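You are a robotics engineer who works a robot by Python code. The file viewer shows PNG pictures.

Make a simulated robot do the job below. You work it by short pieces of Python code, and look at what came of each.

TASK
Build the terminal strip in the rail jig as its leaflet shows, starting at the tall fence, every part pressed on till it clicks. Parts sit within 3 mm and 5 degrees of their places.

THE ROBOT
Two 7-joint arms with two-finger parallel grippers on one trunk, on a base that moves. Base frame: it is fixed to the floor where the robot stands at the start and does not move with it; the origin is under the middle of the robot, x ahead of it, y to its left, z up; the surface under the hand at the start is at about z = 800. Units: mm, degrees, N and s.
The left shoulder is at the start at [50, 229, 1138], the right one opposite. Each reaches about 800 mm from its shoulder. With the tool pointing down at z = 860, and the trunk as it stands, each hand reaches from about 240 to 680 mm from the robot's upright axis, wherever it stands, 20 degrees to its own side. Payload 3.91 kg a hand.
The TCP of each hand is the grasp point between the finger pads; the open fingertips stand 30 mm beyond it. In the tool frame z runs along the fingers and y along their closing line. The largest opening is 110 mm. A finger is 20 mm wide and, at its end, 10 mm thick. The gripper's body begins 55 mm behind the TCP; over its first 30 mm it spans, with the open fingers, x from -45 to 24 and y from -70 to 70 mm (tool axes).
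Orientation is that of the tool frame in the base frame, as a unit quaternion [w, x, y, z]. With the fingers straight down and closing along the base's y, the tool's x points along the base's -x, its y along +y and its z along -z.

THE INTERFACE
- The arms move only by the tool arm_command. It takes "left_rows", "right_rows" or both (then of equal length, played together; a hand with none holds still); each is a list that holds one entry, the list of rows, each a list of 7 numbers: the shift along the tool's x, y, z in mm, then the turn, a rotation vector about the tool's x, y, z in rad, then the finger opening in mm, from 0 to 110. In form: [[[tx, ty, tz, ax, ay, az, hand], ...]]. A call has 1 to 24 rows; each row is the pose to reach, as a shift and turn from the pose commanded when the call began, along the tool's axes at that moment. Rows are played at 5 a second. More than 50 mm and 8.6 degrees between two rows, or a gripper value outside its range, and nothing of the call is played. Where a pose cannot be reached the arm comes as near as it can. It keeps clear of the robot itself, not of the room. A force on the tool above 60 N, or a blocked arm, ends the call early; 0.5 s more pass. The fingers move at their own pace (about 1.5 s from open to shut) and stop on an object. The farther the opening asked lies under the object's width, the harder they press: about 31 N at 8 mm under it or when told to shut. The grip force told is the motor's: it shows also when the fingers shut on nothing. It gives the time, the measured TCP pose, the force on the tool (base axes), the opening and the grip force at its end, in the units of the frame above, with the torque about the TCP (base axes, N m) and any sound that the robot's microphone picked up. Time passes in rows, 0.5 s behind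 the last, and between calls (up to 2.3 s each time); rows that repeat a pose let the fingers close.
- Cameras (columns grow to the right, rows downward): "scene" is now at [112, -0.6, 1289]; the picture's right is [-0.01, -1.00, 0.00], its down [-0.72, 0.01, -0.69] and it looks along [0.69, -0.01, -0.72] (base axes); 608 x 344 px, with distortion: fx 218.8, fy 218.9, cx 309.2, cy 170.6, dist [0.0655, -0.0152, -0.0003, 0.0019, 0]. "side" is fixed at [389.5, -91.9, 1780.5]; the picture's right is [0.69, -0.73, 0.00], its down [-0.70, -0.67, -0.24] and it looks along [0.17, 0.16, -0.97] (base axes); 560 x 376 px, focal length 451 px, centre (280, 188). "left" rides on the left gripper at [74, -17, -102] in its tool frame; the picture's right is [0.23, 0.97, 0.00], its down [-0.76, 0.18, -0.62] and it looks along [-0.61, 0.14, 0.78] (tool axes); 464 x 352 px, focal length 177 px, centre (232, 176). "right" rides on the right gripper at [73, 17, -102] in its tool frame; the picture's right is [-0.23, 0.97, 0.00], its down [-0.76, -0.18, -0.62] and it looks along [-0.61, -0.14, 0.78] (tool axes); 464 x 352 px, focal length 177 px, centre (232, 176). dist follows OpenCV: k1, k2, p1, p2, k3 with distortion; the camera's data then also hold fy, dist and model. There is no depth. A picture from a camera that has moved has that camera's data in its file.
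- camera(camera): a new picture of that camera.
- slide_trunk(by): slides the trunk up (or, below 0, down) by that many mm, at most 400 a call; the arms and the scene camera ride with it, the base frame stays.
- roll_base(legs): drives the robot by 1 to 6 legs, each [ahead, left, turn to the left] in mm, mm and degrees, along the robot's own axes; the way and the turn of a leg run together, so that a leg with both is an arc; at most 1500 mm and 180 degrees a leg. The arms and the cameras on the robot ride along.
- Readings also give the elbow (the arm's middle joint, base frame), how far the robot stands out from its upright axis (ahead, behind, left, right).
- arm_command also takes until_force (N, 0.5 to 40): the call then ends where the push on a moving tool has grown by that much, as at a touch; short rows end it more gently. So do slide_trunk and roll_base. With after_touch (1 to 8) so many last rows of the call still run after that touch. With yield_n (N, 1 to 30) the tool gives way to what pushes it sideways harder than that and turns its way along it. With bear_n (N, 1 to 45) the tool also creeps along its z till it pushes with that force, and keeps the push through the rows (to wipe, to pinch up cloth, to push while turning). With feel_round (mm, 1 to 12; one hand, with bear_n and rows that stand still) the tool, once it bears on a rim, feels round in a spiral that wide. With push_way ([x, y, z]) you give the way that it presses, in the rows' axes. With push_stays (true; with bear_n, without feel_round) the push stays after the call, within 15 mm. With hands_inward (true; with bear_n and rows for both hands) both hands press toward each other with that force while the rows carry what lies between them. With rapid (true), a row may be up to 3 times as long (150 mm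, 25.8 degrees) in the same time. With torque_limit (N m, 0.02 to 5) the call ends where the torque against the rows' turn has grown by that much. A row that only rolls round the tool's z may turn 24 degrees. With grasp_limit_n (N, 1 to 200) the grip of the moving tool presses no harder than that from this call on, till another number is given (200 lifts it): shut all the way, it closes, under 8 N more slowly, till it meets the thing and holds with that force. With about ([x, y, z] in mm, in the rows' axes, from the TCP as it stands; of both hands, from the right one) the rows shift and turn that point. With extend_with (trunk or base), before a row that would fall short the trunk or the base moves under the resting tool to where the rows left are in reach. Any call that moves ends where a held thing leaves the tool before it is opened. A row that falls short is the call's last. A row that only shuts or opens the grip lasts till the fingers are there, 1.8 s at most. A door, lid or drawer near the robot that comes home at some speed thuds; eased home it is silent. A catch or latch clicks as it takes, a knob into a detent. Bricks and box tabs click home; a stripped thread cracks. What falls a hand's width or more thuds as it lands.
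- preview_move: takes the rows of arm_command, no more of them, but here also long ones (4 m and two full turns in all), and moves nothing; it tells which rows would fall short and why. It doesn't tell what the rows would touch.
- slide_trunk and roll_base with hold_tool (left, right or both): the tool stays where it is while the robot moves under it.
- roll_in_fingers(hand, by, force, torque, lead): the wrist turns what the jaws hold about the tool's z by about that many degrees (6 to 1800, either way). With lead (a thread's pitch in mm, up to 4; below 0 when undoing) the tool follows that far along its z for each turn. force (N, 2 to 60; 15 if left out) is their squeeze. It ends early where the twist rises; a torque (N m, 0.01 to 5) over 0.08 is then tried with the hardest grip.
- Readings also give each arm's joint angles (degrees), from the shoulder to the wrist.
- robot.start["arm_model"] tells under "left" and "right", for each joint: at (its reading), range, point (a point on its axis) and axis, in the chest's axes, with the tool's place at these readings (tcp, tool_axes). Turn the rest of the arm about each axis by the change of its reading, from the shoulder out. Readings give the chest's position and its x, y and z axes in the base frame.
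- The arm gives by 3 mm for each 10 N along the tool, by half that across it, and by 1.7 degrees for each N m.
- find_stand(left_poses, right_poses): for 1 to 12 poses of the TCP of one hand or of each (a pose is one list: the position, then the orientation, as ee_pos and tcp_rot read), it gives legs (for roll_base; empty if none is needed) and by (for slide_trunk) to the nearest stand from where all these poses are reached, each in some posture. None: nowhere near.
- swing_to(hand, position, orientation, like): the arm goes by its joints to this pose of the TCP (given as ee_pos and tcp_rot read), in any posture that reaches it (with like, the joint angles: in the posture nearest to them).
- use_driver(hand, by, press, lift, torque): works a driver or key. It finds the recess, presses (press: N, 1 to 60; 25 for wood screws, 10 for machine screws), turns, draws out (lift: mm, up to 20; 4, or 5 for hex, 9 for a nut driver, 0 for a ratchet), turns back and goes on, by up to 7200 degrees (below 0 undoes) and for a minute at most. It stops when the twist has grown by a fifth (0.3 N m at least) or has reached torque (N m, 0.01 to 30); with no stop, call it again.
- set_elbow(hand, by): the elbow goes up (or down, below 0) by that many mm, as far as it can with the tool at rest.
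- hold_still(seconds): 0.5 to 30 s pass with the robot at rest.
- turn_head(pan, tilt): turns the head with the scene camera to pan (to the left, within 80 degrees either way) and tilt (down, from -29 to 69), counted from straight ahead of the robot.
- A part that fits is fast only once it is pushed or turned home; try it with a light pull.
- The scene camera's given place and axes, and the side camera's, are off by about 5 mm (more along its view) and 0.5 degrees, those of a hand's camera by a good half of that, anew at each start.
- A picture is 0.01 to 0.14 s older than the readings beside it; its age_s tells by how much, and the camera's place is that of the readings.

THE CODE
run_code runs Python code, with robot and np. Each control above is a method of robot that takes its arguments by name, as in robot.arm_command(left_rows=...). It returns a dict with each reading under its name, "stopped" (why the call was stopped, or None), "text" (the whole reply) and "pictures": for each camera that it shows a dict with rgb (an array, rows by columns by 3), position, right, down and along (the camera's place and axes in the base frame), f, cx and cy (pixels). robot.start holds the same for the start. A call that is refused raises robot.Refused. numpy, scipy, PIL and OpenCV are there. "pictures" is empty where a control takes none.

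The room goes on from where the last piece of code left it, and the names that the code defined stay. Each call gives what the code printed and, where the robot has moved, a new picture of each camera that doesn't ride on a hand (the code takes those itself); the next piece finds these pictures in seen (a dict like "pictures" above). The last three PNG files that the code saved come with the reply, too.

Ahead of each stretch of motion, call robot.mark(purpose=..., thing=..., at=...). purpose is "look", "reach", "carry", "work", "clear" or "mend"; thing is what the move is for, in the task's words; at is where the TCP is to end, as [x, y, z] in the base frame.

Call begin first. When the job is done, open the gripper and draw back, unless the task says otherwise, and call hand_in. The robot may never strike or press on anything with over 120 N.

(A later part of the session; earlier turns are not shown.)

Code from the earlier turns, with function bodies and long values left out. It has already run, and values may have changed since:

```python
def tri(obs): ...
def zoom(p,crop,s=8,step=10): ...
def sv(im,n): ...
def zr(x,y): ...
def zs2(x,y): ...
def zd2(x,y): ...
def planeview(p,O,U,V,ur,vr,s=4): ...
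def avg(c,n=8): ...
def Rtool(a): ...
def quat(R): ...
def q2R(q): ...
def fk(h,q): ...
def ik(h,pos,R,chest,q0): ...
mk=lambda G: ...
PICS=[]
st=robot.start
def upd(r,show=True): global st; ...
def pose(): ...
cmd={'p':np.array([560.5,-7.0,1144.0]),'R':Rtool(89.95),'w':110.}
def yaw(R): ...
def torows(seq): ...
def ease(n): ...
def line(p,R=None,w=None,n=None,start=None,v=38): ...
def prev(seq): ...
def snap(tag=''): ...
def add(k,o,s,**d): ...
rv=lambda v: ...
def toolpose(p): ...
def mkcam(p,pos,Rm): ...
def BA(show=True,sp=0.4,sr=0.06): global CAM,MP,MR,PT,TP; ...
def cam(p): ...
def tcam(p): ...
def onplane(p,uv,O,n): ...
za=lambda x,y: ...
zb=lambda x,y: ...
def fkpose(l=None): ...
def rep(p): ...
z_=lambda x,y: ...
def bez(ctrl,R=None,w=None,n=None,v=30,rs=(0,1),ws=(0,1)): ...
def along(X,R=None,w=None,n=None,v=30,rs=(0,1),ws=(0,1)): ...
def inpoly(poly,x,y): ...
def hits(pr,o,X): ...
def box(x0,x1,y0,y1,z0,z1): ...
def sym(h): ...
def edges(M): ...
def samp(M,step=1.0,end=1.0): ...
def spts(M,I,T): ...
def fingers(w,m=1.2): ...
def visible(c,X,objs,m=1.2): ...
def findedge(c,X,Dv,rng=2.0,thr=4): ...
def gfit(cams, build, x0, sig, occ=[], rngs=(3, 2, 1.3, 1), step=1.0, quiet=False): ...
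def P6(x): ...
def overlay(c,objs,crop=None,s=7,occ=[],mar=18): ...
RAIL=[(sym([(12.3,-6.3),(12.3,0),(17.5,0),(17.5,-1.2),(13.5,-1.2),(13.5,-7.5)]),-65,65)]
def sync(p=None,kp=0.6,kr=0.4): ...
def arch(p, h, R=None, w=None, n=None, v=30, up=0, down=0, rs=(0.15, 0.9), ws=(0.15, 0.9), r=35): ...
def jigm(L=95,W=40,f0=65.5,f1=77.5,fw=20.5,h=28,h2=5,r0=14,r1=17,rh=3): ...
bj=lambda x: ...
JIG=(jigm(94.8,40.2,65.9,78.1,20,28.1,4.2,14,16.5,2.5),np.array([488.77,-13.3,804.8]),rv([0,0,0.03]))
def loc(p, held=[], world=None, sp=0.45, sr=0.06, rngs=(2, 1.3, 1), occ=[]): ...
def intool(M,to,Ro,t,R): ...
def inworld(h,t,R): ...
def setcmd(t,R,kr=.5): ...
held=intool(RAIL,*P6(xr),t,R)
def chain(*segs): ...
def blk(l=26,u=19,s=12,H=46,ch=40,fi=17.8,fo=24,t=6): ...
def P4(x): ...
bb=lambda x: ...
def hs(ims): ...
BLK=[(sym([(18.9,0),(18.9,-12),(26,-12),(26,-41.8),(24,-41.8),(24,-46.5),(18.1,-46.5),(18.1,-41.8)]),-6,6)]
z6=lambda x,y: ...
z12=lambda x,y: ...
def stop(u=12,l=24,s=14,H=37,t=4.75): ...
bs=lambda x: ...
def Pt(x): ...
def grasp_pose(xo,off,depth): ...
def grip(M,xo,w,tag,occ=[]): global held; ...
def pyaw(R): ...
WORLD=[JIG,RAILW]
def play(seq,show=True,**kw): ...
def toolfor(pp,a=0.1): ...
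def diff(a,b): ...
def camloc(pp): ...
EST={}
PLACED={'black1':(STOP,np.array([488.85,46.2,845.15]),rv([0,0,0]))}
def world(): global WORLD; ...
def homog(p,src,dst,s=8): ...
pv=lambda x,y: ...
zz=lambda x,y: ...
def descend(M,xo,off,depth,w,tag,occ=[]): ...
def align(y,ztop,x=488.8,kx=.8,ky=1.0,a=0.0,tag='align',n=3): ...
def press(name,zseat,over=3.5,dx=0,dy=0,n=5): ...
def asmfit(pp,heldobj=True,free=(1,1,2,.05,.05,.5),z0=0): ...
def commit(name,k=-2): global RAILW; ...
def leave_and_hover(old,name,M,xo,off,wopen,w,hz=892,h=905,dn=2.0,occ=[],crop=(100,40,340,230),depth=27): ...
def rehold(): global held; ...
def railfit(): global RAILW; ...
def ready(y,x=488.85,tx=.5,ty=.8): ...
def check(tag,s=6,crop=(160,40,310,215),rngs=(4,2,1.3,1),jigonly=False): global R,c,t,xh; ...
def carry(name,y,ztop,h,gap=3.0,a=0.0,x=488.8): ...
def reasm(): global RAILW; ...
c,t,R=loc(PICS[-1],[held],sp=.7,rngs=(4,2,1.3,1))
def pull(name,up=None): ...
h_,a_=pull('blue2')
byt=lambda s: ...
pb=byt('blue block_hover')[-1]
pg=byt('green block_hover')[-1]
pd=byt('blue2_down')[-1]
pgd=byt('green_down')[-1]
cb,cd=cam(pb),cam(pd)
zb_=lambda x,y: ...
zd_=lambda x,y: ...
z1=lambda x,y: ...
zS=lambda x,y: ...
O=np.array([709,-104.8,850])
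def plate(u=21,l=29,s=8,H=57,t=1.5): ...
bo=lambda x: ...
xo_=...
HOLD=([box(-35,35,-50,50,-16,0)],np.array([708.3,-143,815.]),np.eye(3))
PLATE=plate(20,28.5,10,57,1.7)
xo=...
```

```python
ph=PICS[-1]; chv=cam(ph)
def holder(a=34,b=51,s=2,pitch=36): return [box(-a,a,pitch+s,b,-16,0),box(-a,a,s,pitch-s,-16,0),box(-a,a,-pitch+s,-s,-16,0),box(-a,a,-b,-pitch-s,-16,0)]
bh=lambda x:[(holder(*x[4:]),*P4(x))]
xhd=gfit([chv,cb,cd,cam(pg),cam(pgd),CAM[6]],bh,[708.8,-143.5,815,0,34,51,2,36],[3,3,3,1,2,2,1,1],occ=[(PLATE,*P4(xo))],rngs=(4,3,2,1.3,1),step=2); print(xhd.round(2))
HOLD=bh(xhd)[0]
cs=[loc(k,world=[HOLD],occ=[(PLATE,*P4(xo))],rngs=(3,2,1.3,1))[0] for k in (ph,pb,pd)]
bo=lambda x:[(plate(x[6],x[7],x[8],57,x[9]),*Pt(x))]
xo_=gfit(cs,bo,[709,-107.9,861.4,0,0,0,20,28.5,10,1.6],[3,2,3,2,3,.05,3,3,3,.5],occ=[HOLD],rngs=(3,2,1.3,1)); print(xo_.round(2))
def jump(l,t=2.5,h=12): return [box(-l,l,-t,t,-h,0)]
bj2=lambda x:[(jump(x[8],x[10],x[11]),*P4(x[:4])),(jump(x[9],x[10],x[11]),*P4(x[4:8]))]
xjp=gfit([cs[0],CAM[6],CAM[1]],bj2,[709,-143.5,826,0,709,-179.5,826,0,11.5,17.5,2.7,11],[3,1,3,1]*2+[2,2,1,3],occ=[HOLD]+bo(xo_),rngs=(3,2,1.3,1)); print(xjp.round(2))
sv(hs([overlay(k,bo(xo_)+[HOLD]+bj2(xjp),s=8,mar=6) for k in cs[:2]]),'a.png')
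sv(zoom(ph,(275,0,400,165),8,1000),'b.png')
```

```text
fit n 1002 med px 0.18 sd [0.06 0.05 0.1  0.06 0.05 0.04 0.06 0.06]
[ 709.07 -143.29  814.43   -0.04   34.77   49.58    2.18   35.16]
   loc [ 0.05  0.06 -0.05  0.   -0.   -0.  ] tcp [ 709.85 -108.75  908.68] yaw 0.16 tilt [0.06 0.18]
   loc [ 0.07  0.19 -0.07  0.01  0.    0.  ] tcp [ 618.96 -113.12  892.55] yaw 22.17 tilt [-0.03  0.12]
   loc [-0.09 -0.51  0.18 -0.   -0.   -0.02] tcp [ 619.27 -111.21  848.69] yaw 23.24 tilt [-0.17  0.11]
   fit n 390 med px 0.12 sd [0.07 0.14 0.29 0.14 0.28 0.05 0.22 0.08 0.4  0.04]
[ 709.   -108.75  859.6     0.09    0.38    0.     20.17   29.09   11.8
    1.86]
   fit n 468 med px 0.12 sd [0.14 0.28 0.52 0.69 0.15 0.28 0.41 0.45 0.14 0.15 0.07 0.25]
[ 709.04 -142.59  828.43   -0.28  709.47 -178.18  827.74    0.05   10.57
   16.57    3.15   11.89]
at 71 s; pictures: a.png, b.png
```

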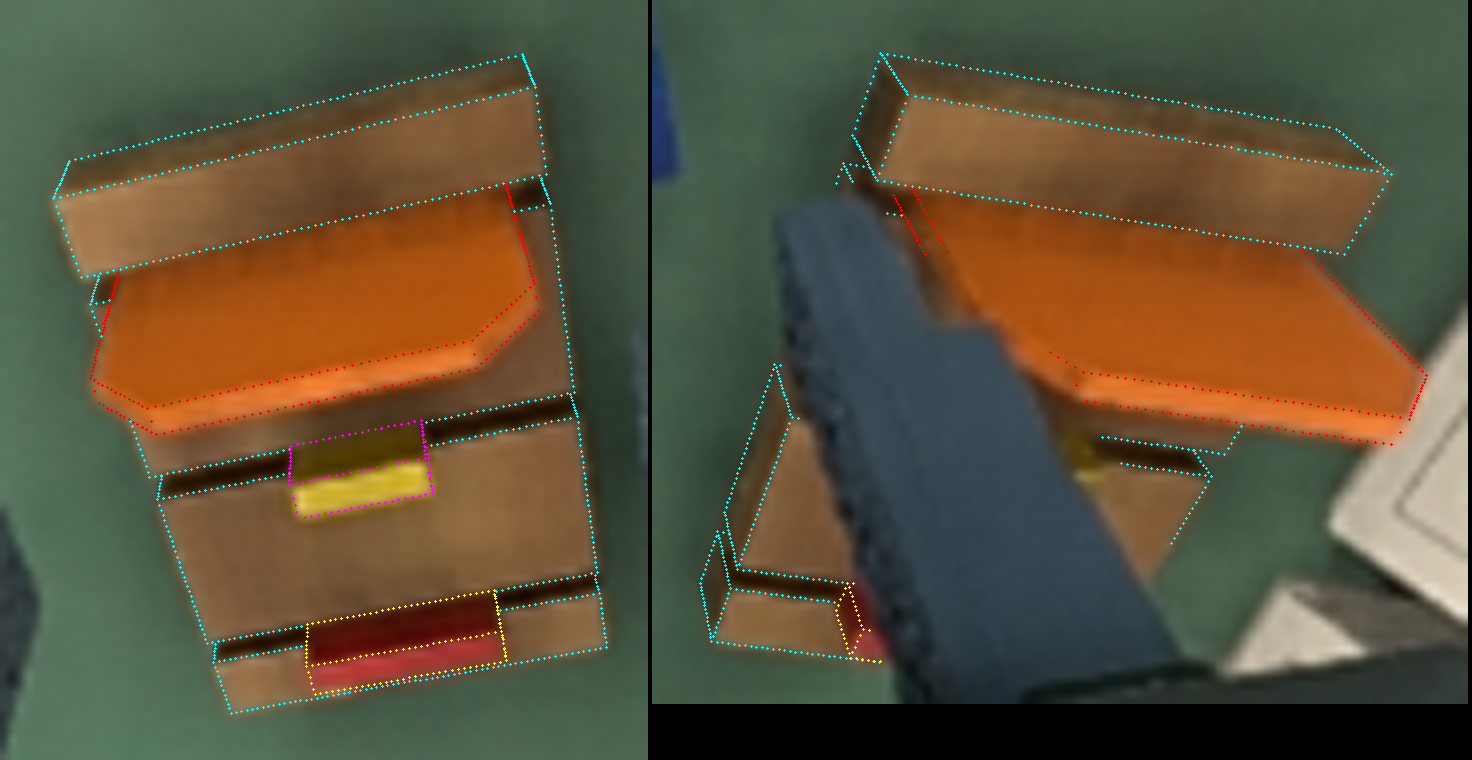

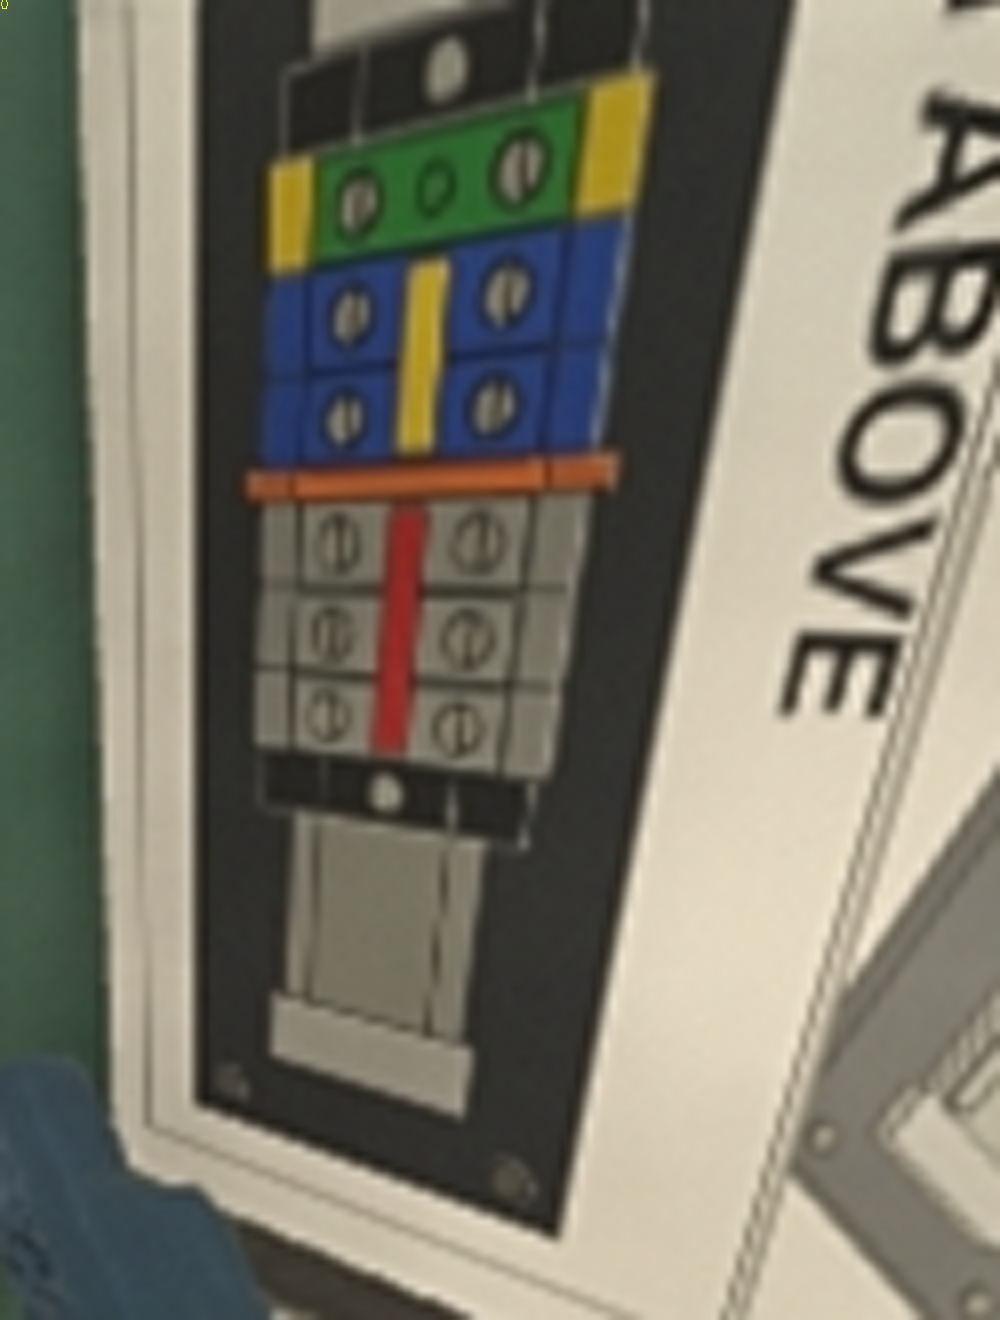

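```python
PLATE=plate(20.1,29,11.9,57,1.95)
xo=np.array([709.0,-108.65,859.7,0.05])
xo=descend(PLATE,xo,2,28,67,'orange_down',occ=[HOLD])
xo=grip(PLATE,xo,44,'orange_grip',occ=[HOLD]); assert 53<st['right_grip_width']<60
sync(kp=.5,kr=.3); g,Rg=toolfor([489.1,3.8-4,876],0)
robot.mark(purpose='carry',thing='orange plate',at=[489.1,1.8,867])
seq=arch(g,925,Rg,up=35,down=28,v=25,n=9); play(seq)
check('orange_over'); sv(zoom(PICS[-1],(185,95,285,195),10,1000),'b.png')
```

```text
t 72.5 pos [ 709.4 -108.9  859.5] yaw 0.2 tilt [0.08 0.08] F [0.0, 0.8, -0.9] T [-0.01, 0.02, -0.02] w 67.5 g 0.1 stop None ["right joints allow a turn about the tool's z of: [220.0, -120.0]"]
   meas-cmd [ 0.4  1.7 -2.2] [ 0.08 -0.08  0.11]
   meas-raw [ 2.6 -0.4 -2.4]
   fit n 196 med px 0.18 sd [0.06 0.16 0.21 0.23]
   part [ 709.08 -108.24  858.66    0.01] in tool [0.71 0.2  0.78] dyaw -0.10
   edge support 0.98
t 73.0 pos [ 709.3 -108.9  859.4] yaw 0.2 tilt [0.08 0.08] F [0.5, 1.0, -0.1] T [0.01, -0.01, 0.01] w 57.0 g 30.7 stop None ['right_mean force: [0.11, -0.29, 0.14]', "right joints allow a turn about the tool's z of: [220.0, -120.0]"]
   meas-cmd [ 0.3  1.7 -2.3] [ 0.08 -0.08  0.11]
   meas-raw [ 2.5 -0.4 -2.5]
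   fit n 129 med px 0.13 sd [0.16 0.26 0.34 0.29]
   part [ 708.69 -108.21  858.8     0.27] in tool [ 0.73 -0.13  0.54] dyaw 0.15
t 76.3 pos [488.8  -1.4 877.1] yaw 0.2 tilt [0.08 0.08] F [0.8, 1.2, 0.4] T [-0.02, 0.0, 0.01] w 57.0 g 31.2 stop None ["right joints allow a turn about the tool's z of: [170.0, -170.0]"]
   meas-cmd [-0.4 -0.5  0.6] [ 0.08 -0.08  0.16]
   meas-raw [ 1.3 -2.5 -0.8]
   loc [ 0.37  0.61  0.94 -0.01  0.   -0.01] tcp [489.23  -0.6  877.64] yaw 0.13 tilt [0.08 0.05]
   held at [489.1    0.13 877.1 ] yaw 0.28 lean [-0.02  0.03] refit [-0.08 -0.37 -0.49 -0.52  0.02  0.19]
at 76 s; pictures: scene, side, a.png, b.png
```

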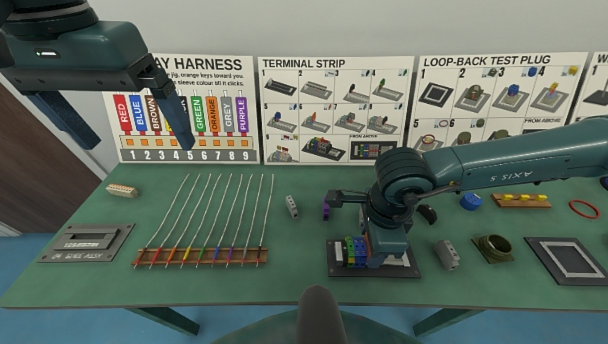

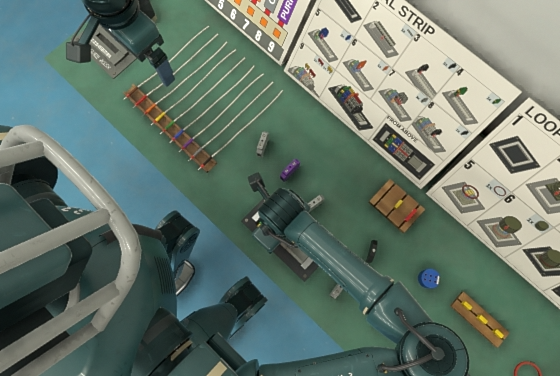

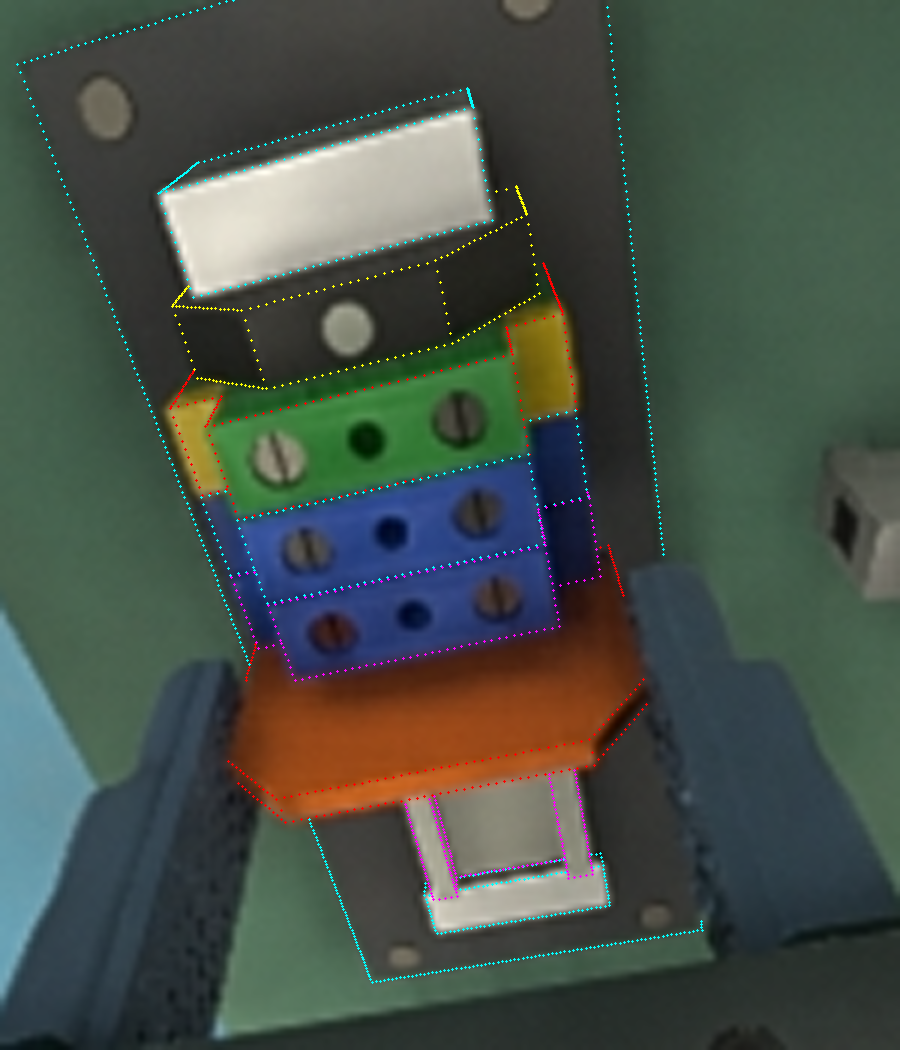

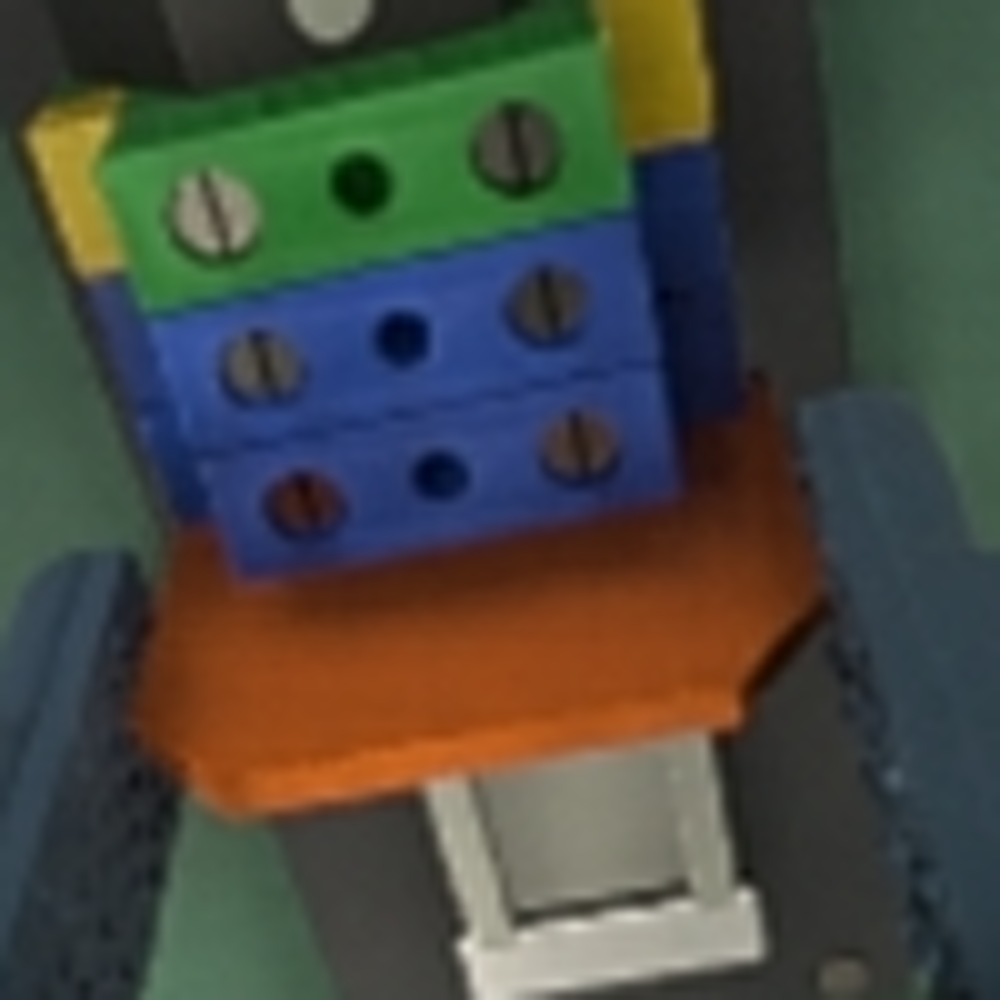

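```python
rehold(); reasm(); x=railfit(); RAILW=(RAIL,*P4(x)); world()
X0=PLACED['blue2'][1][0]; Y0=PLACED['blue2'][1][1]-8.15; print(X0,Y0)
align(Y0-.5,871.3,x=X0); ready(Y0,X0,ty=.7)
press('orange plate',864.6,over=3.5,dy=-.2)
```

```text
rehold [ 0.13 -0.03 -0.   -0.   -0.    0.32]
   {'black1': array([489.03,  47.13, 845.15]), 'green': array([489.11,  35.99, 854.09]), 'blue1': array([488.96,  24.05, 854.53]), 'blue2': array([489.14,  11.91, 854.83])}
   fit n 165 med px 0.13 sd [0.29 0.19 0.05 0.32]
   rail [489.27 -12.33 813.02  -0.43]
489.137540568546 3.7626719815485625
t 77.2 pos [489.9   1.9 871.4] yaw 0.2 tilt [0.08 0.08] F [0.6, 0.8, -0.1] T [0.01, -0.01, 0.0] w 57.0 g 30.3 stop None ["right joints allow a turn about the tool's z of: [170.0, -170.0]"]
   meas-cmd [ 0.7 -0.3  0.7] [ 0.11 -0.12  0.23]
   meas-raw [ 2.5 -2.3 -0.7]
   loc [-0.51  0.72  0.66 -0.    0.   -0.01] tcp [489.2    2.36 871.84] yaw 0.13 tilt [0.08 0.01]
   held at [489.2    3.07 871.31] yaw 0.60 lean [-0.01  0.07] refit [-0.13 -0.27 -0.38  0.53  0.34 -0.35]
t 78.4 pos [489.1   2.6 865.5] yaw 0.3 tilt [0.32 0.16] F [-0.7, -1.7, 7.9] T [-0.02, 0.03, -0.02] w 57.0 g 31.5 stop None ["right joints allow a turn about the tool's z of: [170.0, -170.0]", 'heard: snap']
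   meas-cmd [-0.1  0.6  5. ] [ 0.19 -0.36  0.39]
   meas-raw [ 1.7 -1.4  3.6]
   loc [-0.    0.73  0.03 -0.03  0.   -0.01] tcp [488.99   2.84 865.15] yaw 0.21 tilt [0.23 0.13]
   held at [488.99   3.54 864.62] yaw 0.68 lean [-0.17 -0.05] refit [-0.24 -0.52 -0.75  0.51  1.08 -0.93]
at 78 s; pictures: scene, side, a.png
```

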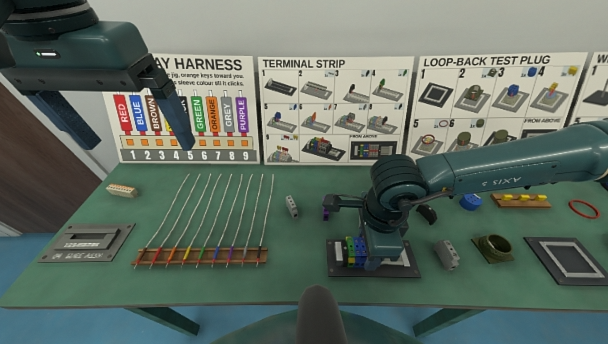

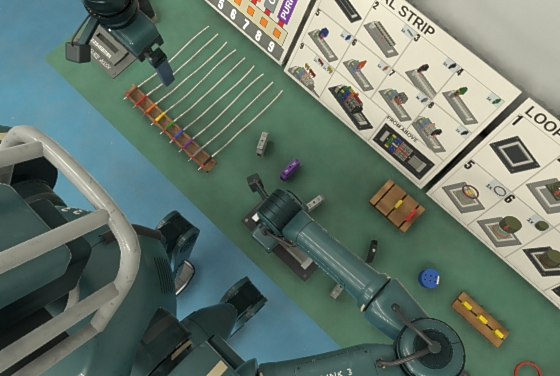

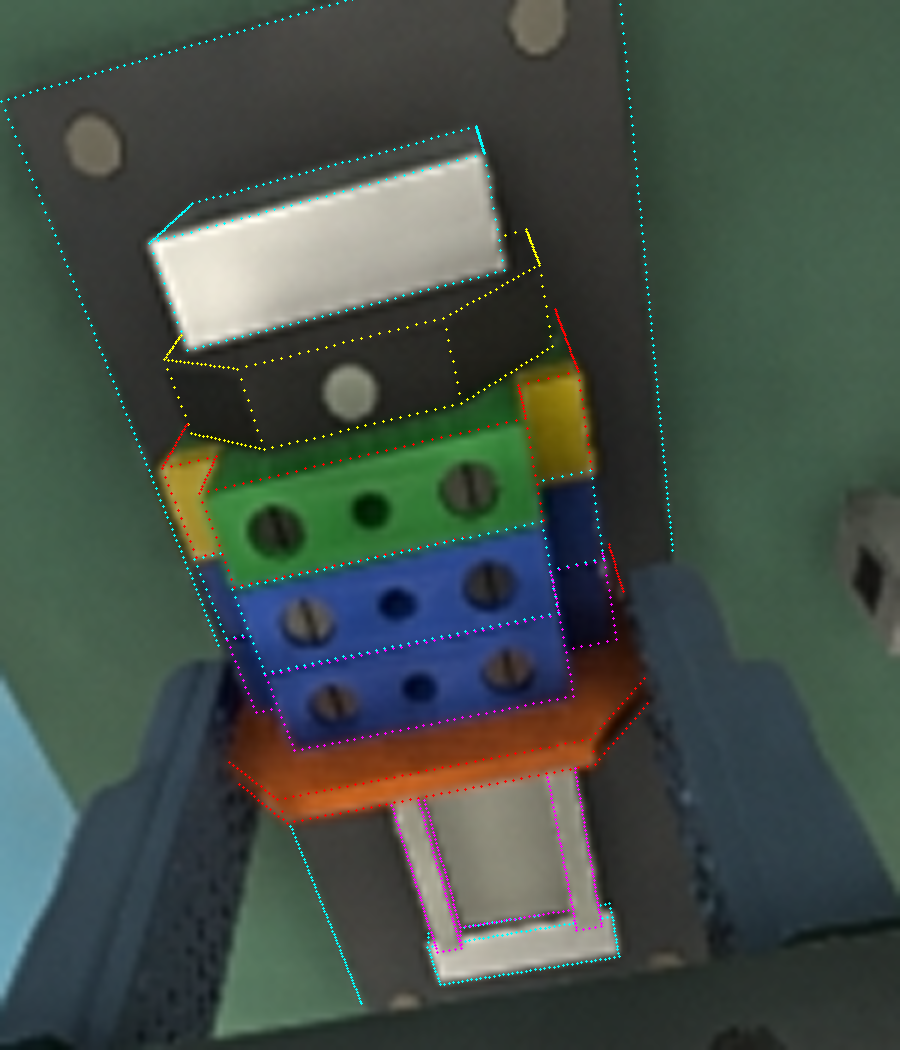

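```python
h_,a_=pull('orange',5.3)
assert .4<h_<2.3 and a_>.5*h_
commit('orange'); PLACED['orange']=(PLATE,PLACED['orange'][1],rv([0,0,0])); world(); sync(kp=.4)
xo=leave_and_hover('orange plate','grey block',BLK,EST['grey2'],5.5,66,66,h=922,dn=h_+.9)
```

```text
loc [ 0.03  0.64  0.59 -0.01  0.   -0.01] tcp [489.03   2.75 865.71] yaw 0.21 tilt [0.23 0.15]
t 79.1 pos [490.3   1.8 867.2] yaw 0.0 tilt [0.   0.16] F [0.0, 1.1, -3.3] T [0.0, 0.01, 0.04] w 57.0 g 31.4 stop None ["right joints allow a turn about the tool's z of: [170.0, -170.0]"]
   meas-cmd [ 1.1 -0.2  1.4] [ 0.19 -0.04  0.07]
   meas-raw [ 2.9 -2.2  0. ]
   loc [-0.56  0.53  0.3   0.    0.    0.01] tcp [489.13   2.86 867.12] yaw 0.05 tilt [0.01 0.05]
   held at [489.13   3.56 866.58] yaw 0.52 lean [0.05 0.03] refit [-0.23 -0.48 -0.67  0.81  0.5  -0.49]
   hand rose 1.41 assembly [-0.11 -0.66  0.14  0.04  0.02  0.06] [ 0.06 -0.35  2.19 -0.03  0.04 -0.16]
{'black1': array([488.87,  46.44, 845.15]), 'green': array([488.96,  35.3 , 854.09]), 'blue1': array([488.83,  23.35, 854.53]), 'blue2': array([489.02,  11.22, 854.83]), 'orange': array([489.02,   3.46, 865.17])}
t 80.0 pos [490.1   1.5 866. ] yaw -0.4 tilt [0.08 0.08] F [-0.2, -0.6, -0.5] T [-0.03, -0.01, 0.04] w 65.9 g 0.0 stop None ["right joints allow a turn about the tool's z of: [170.0, -170.0]"]
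   meas-cmd [ 0.7 -0.6  2.1] [ 0.08 -0.1  -0.38]
   meas-raw [ 2.7 -2.5  1.1]
t 82.3 pos [579.7 -15.4 892.3] yaw -10.1 tilt [-0.09 -0.07] F [0.8, -0.3, -0.2] T [0.03, 0.01, 0.01] w 65.9 g 0.2 stop None ["right joints allow a turn about the tool's z of: [180.0, -160.0]"]
   meas-cmd [-1.2 -0.1  0.3] [-0.07  0.09  0.13]
   meas-raw [ 0.9 -1.6 -0.6]
   fit n 252 med px 0.11 sd [0.07 0.12 0.28 0.23]
   part [581.05 -10.99 846.11 -10.06]
at 82 s; pictures: scene, side, b.png, a.png
```

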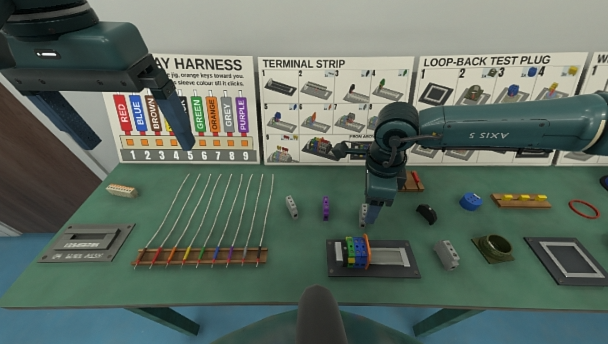

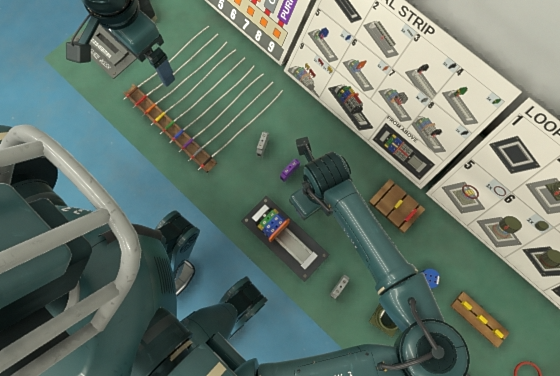

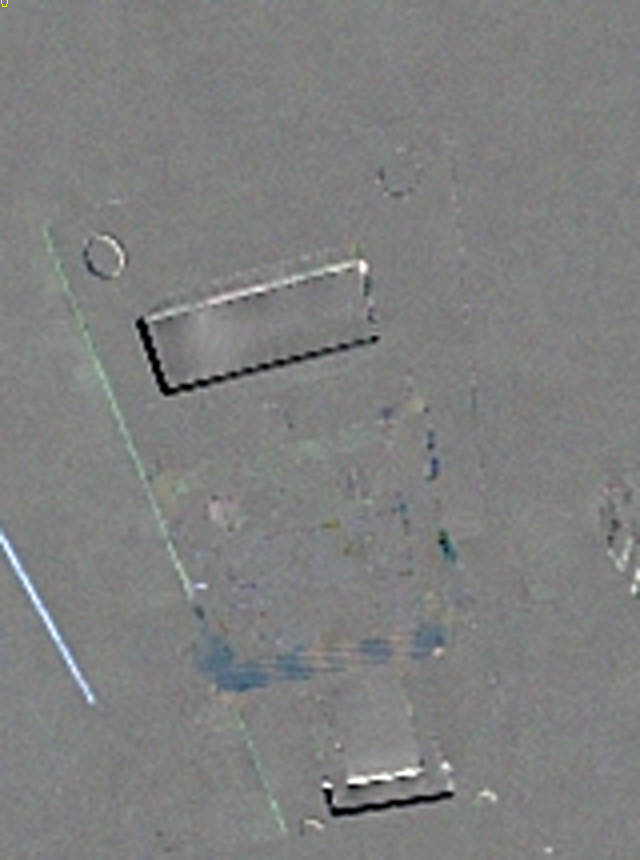

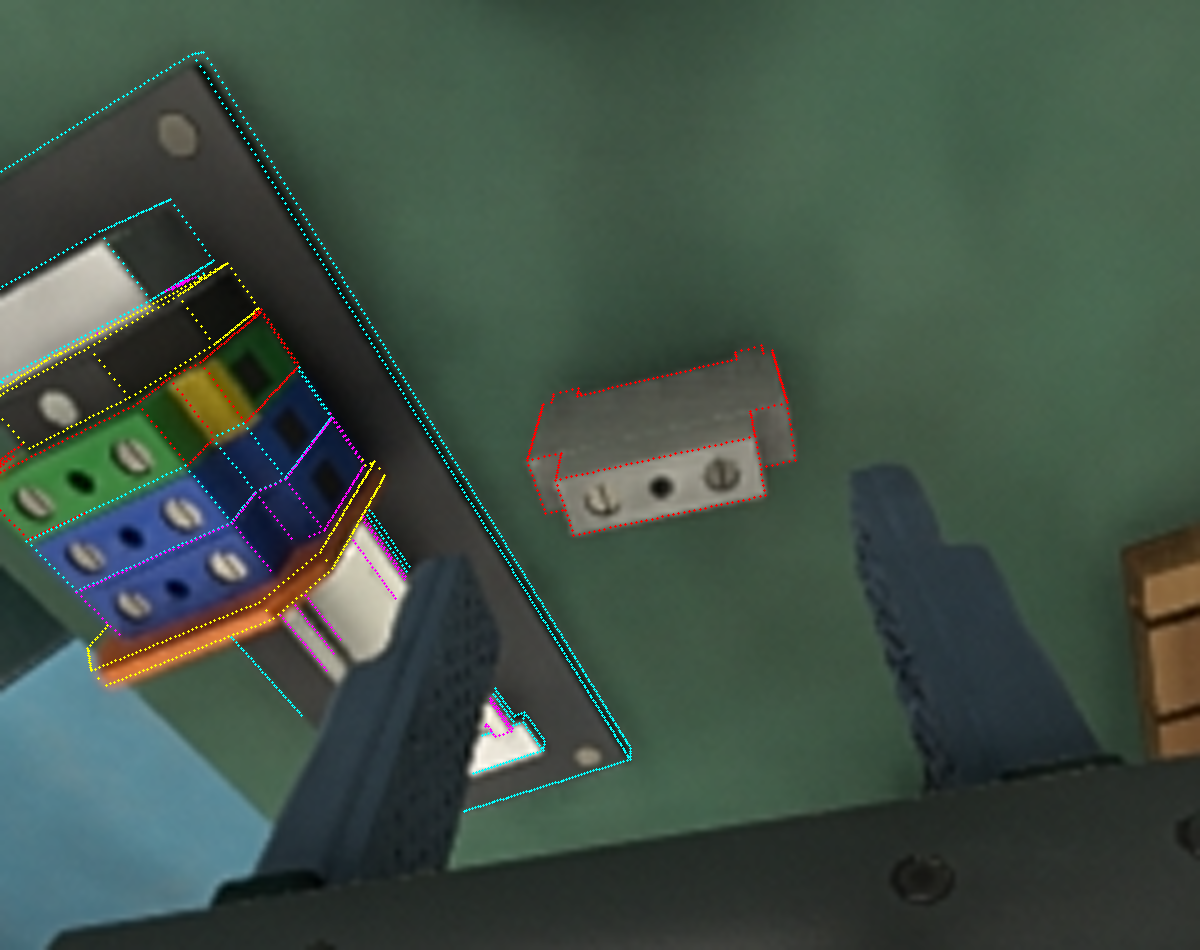

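```python
def after_carry(name):
    global RAILW,c,t,R
    check(name+'_over',jigonly=True,crop=(150,10,310,215)); rehold(); x,o=asmfit(PICS[-1],free=(1,1,2,.5,.05,.5)); print('   assembly',x.round(2))
    reasm(); x=railfit(); RAILW=(RAIL,*P4(x)); world()
xo=descend(BLK,xo,6.3,27,61,'grey2_down')
xo=grip(BLK,xo,38,'grey2_grip'); assert 48<st['right_grip_width']<54
sync(kp=.5,kr=.3); g,Rg=toolfor([489.0,-4.7-3.3,863],0); p0=cmd['p']
robot.mark(purpose='carry',thing='grey block',at=[489,-10.8,857.5])
seq=bez([p0+[0,0,50],[530,-35,895],g+[0,-30,12],g],Rg,n=10,rs=(.15,.8)); play(seq)
after_carry('grey2')
```

```text
t 83.9 pos [579.3 -16.5 848.8] yaw -10.0 tilt [-0.18 -0.15] F [0.0, 0.1, 0.0] T [0.0, 0.05, -0.04] w 59.9 g 0.1 stop None ["right joints allow a turn about the tool's z of: [180.0, -160.0]"]
   meas-cmd [-0.6  0.7 -0.3] [-0.15  0.18  0.09]
   meas-raw [ 0.5 -1.2 -1.1]
   fit n 251 med px 0.12 sd [0.06 0.11 0.19 0.22]
   part [581.4   -9.66 845.73 -10.19] in tool [6.49 0.9  3.4 ] dyaw -0.09
   edge support 0.99
t 84.7 pos [581.1 -16.4 849.4] yaw -10.0 tilt [-0.1  -0.24] F [-0.4, 0.0, 1.3] T [0.02, -0.01, -0.01] w 50.9 g 30.7 stop None ['right_mean force: [-0.01, 0.02, 0.16]', "right joints allow a turn about the tool's z of: [180.0, -160.0]"]
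   meas-cmd [1.2 0.8 0.3] [-0.24  0.1   0.09]
   meas-raw [ 2.3 -1.1 -0.5]
   fit n 230 med px 0.12 sd [0.06 0.11 0.2  0.22]
   part [581.44  -9.98 845.93 -10.  ] in tool [ 6.49 -0.24  3.64] dyaw 0.08
t 87.0 pos [489.3 -13.4 867.5] yaw -0.3 tilt [0.08 0.08] F [0.3, 0.0, 0.1] T [-0.01, 0.0, 0.0] w 50.9 g 30.8 stop None ["right joints allow a turn about the tool's z of: [180.0, -170.0]"]
   meas-cmd [0.1 1.1 0.9] [ 0.08 -0.08 -0.32]
   meas-raw [ 1.5 -0.8  0.4]
   loc [ 0.22 -0.05  0.56 -0.   -0.   -0.01] tcp [489.83 -13.38 867.78] yaw -0.38 tilt [0.1  0.02]
   held at [489.64  -6.88 864.14] yaw -0.30 lean [-0.19 -0.23] refit [ 0.11  0.17  0.33  0.5   0.23 -0.13]
   rehold [ 0.03 -0.04  0.    0.    0.    0.04]
   assembly [ 0.27  0.07  0.69  0.18  0.03 -0.22]
   {'black1': array([489.21,  46.37, 845.16]), 'green': array([489.26,  35.23, 854.09]), 'blue1': array([489.07,  23.29, 854.53]), 'blue2': array([489.21,  11.15, 854.83]), 'orange': array([489.18,   3.39, 865.18])}
   fit n 198 med px 0.16 sd [0.26 0.17 0.05 0.3 ]
   rail [489.26 -13.01 813.03  -0.66]
at 87 s; pictures: scene, side, b.png, a.png
```

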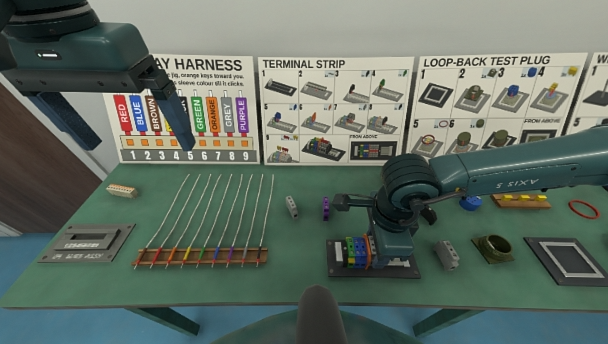

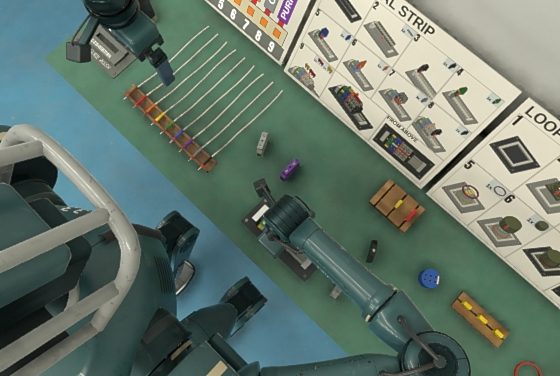

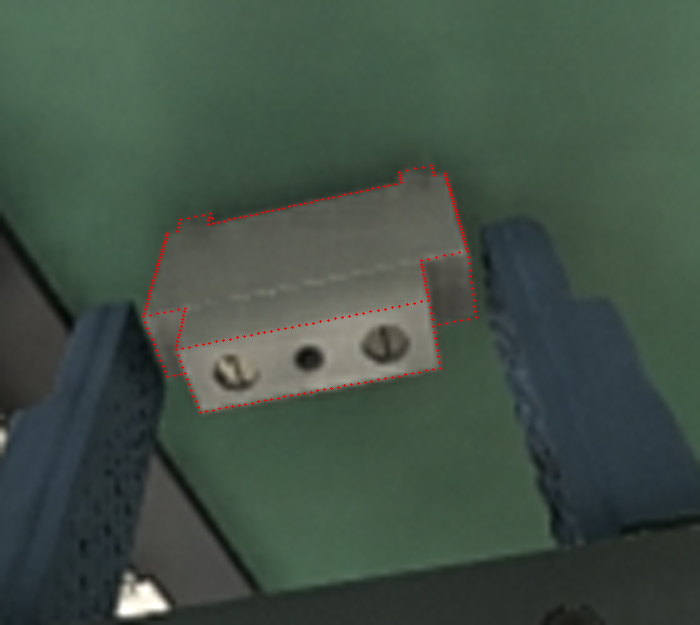

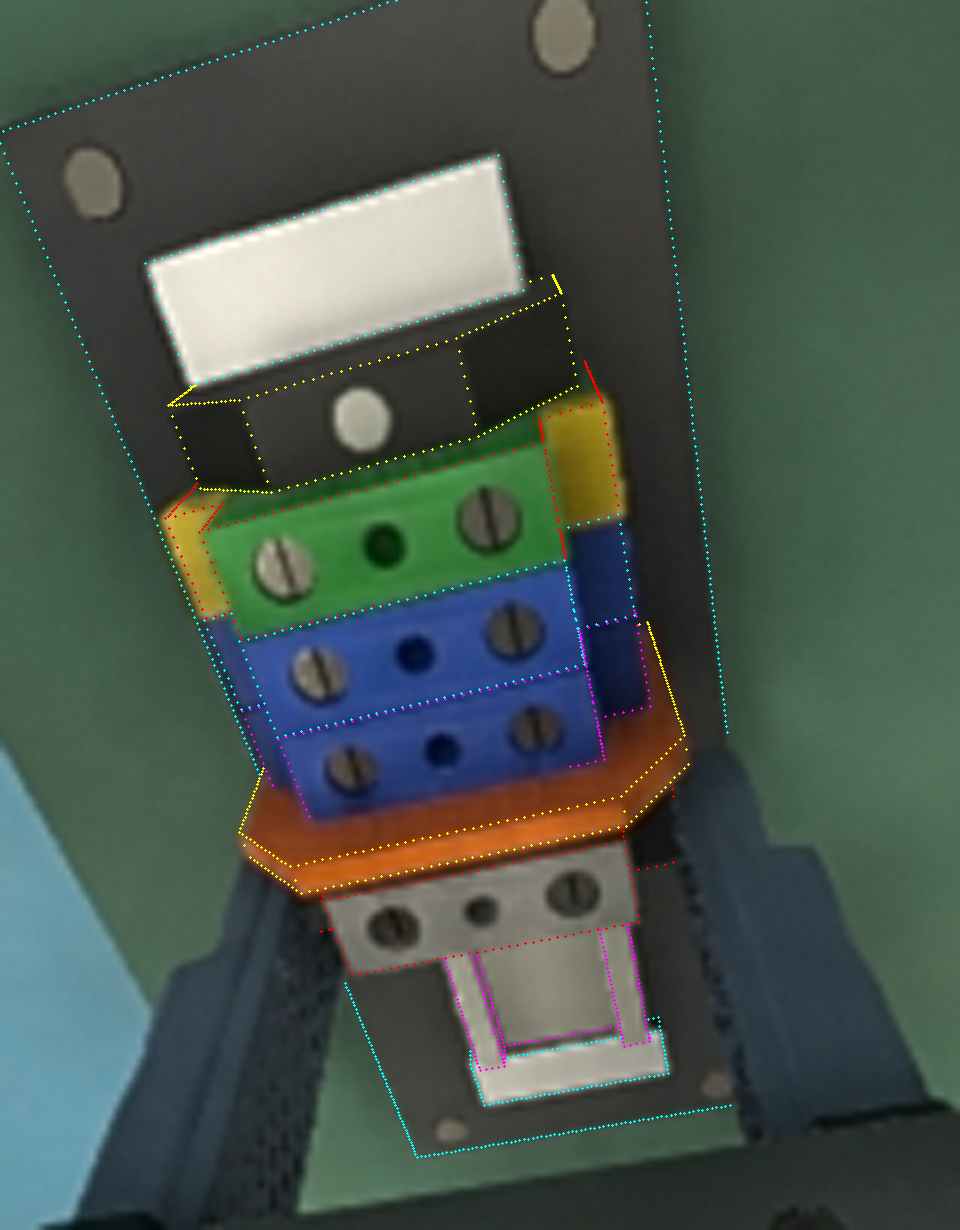

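```python
PLACED['orange']=(PLATE,PLACED['orange'][1]-[0,.3,0],PLACED['orange'][2]); world()
X0=489.2; Y0=PLACED['orange'][1][1]-8.15; print(X0,Y0)
align(Y0-.2,861.0,x=X0,a=-.2,n=2); ready(Y0,X0,ty=.8)
press('grey block',854.6,over=3.5)
```

```text
489.2 -5.060653797307702
t 87.7 pos [488.7 -11.7 863.4] yaw -0.3 tilt [0. 0.] F [0.4, 0.1, -0.5] T [-0.02, 0.01, 0.01] w 50.9 g 30.9 stop None ["right joints allow a turn about the tool's z of: [180.0, -170.0]"]
   meas-cmd [-0.2  1.1 -0.1] [ 0.01 -0.05 -0.41]
   meas-raw [ 1.3 -0.8 -0.6]
   loc [ 0.09  0.33  0.91  0.02 -0.   -0.01] tcp [488.7  -11.78 863.8 ] yaw -0.36 tilt [-0.01 -0.05]
   held at [488.53  -5.33 860.15] yaw -0.24 lean [-0.07 -0.16] refit [-0.04  0.25  0.31  0.02  0.41  0.24]
Traceback (most recent call last):
  File "code58", line 4, in <module>
    align(Y0-.2,861.0,x=X0,a=-.2,n=2); ready(Y0,X0,ty=.8)
                                       ~~~~~^^^^^^^^^^^^^
  File "code46", line 11, in ready
    to=inworld(held,t,R)[1]; F=st['right_contact_force']; assert abs(to[0]-x)<tx and abs(to[1]-y)<ty and abs(F[2])<3 and abs(F[1])<5,(to,F)
                                                                 ^^^^^^^^^^^^^^^^^^^^^^^^^^^^^^^^^^^^^^^^^^^^^^^^^^^^^^^^^^^^^^^^^^^
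AssertionError: (array([488.53445357,  -5.32802884, 860.15360848]), [0.4, 0.1, -0.5])
at 88 s; pictures: scene, side, a.png
```

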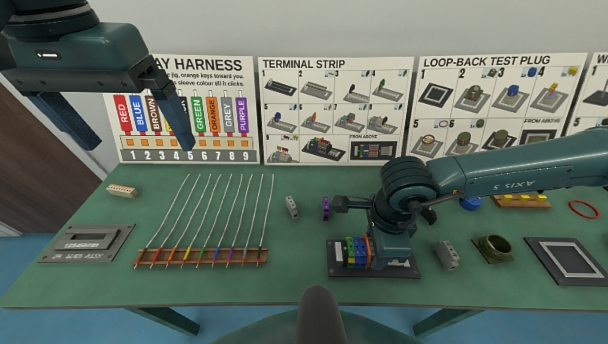

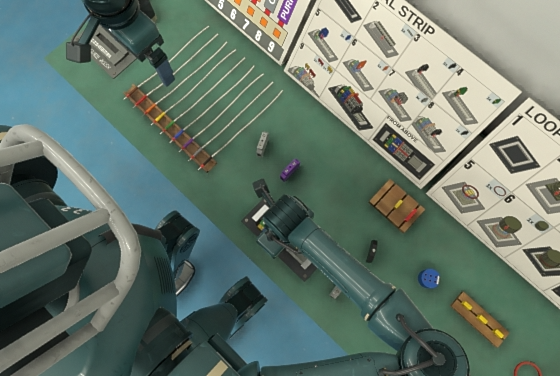

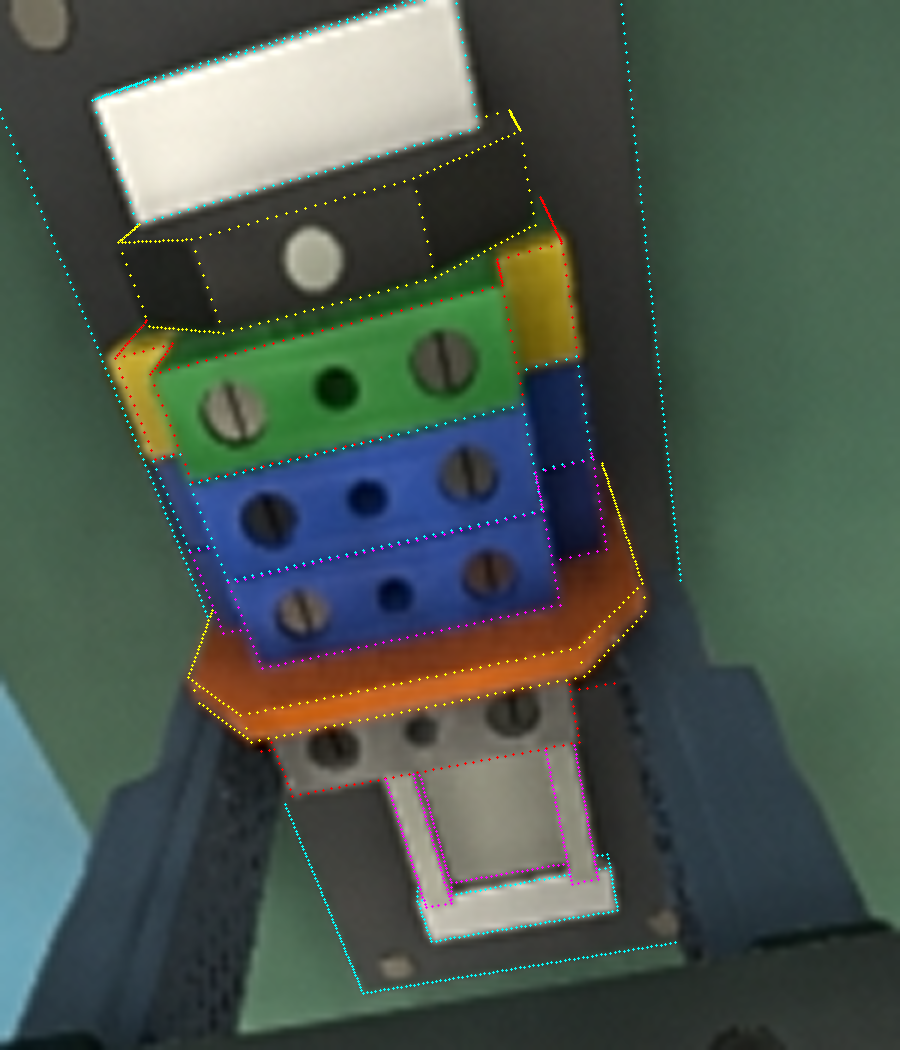

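```python
def press(name,zseat,over=3.5,x=None,dy=0,n=5):
    M,to,Ro=inworld(held,t,R); dx=0 if x is None or abs(x-to[0])<.3 else .7*(x-to[0]); d=np.array([dx,dy,zseat-over-to[2]])
    robot.mark(purpose='work',thing=name,at=[*map(float,t+d+[0,0,over])])
    s=(cmd['p']+[dx,0,0],cmd['R'],cmd['w'])
    play(([s] if dx else [])+line(cmd['p']+d,n=n,start=s)); check(name+'_on')
press('grey block',854.6,over=3.5,x=X0)
```

```text
t 89.0 pos [489.3 -12.1 858.8] yaw -0.3 tilt [-0.08 -0.08] F [-1.9, -1.4, 9.0] T [-0.05, 0.13, -0.04] w 50.9 g 31.4 stop None ["right joints allow a turn about the tool's z of: [180.0, -170.0]", 'heard: snap']
   meas-cmd [-0.   0.7  4.3] [-0.07  0.03 -0.41]
   meas-raw [ 1.4 -1.2  3.9]
   loc [-0.28  0.06  0.44  0.02 -0.   -0.  ] tcp [489.18 -11.2  859.04] yaw -0.30 tilt [-0.11 -0.11]
   held at [489.    -4.76 855.39] yaw -0.18 lean [ 0.03 -0.1 ] refit [-0.22  0.08 -0.06  0.01  0.09  0.13]
at 89 s; pictures: scene, side, a.png
```

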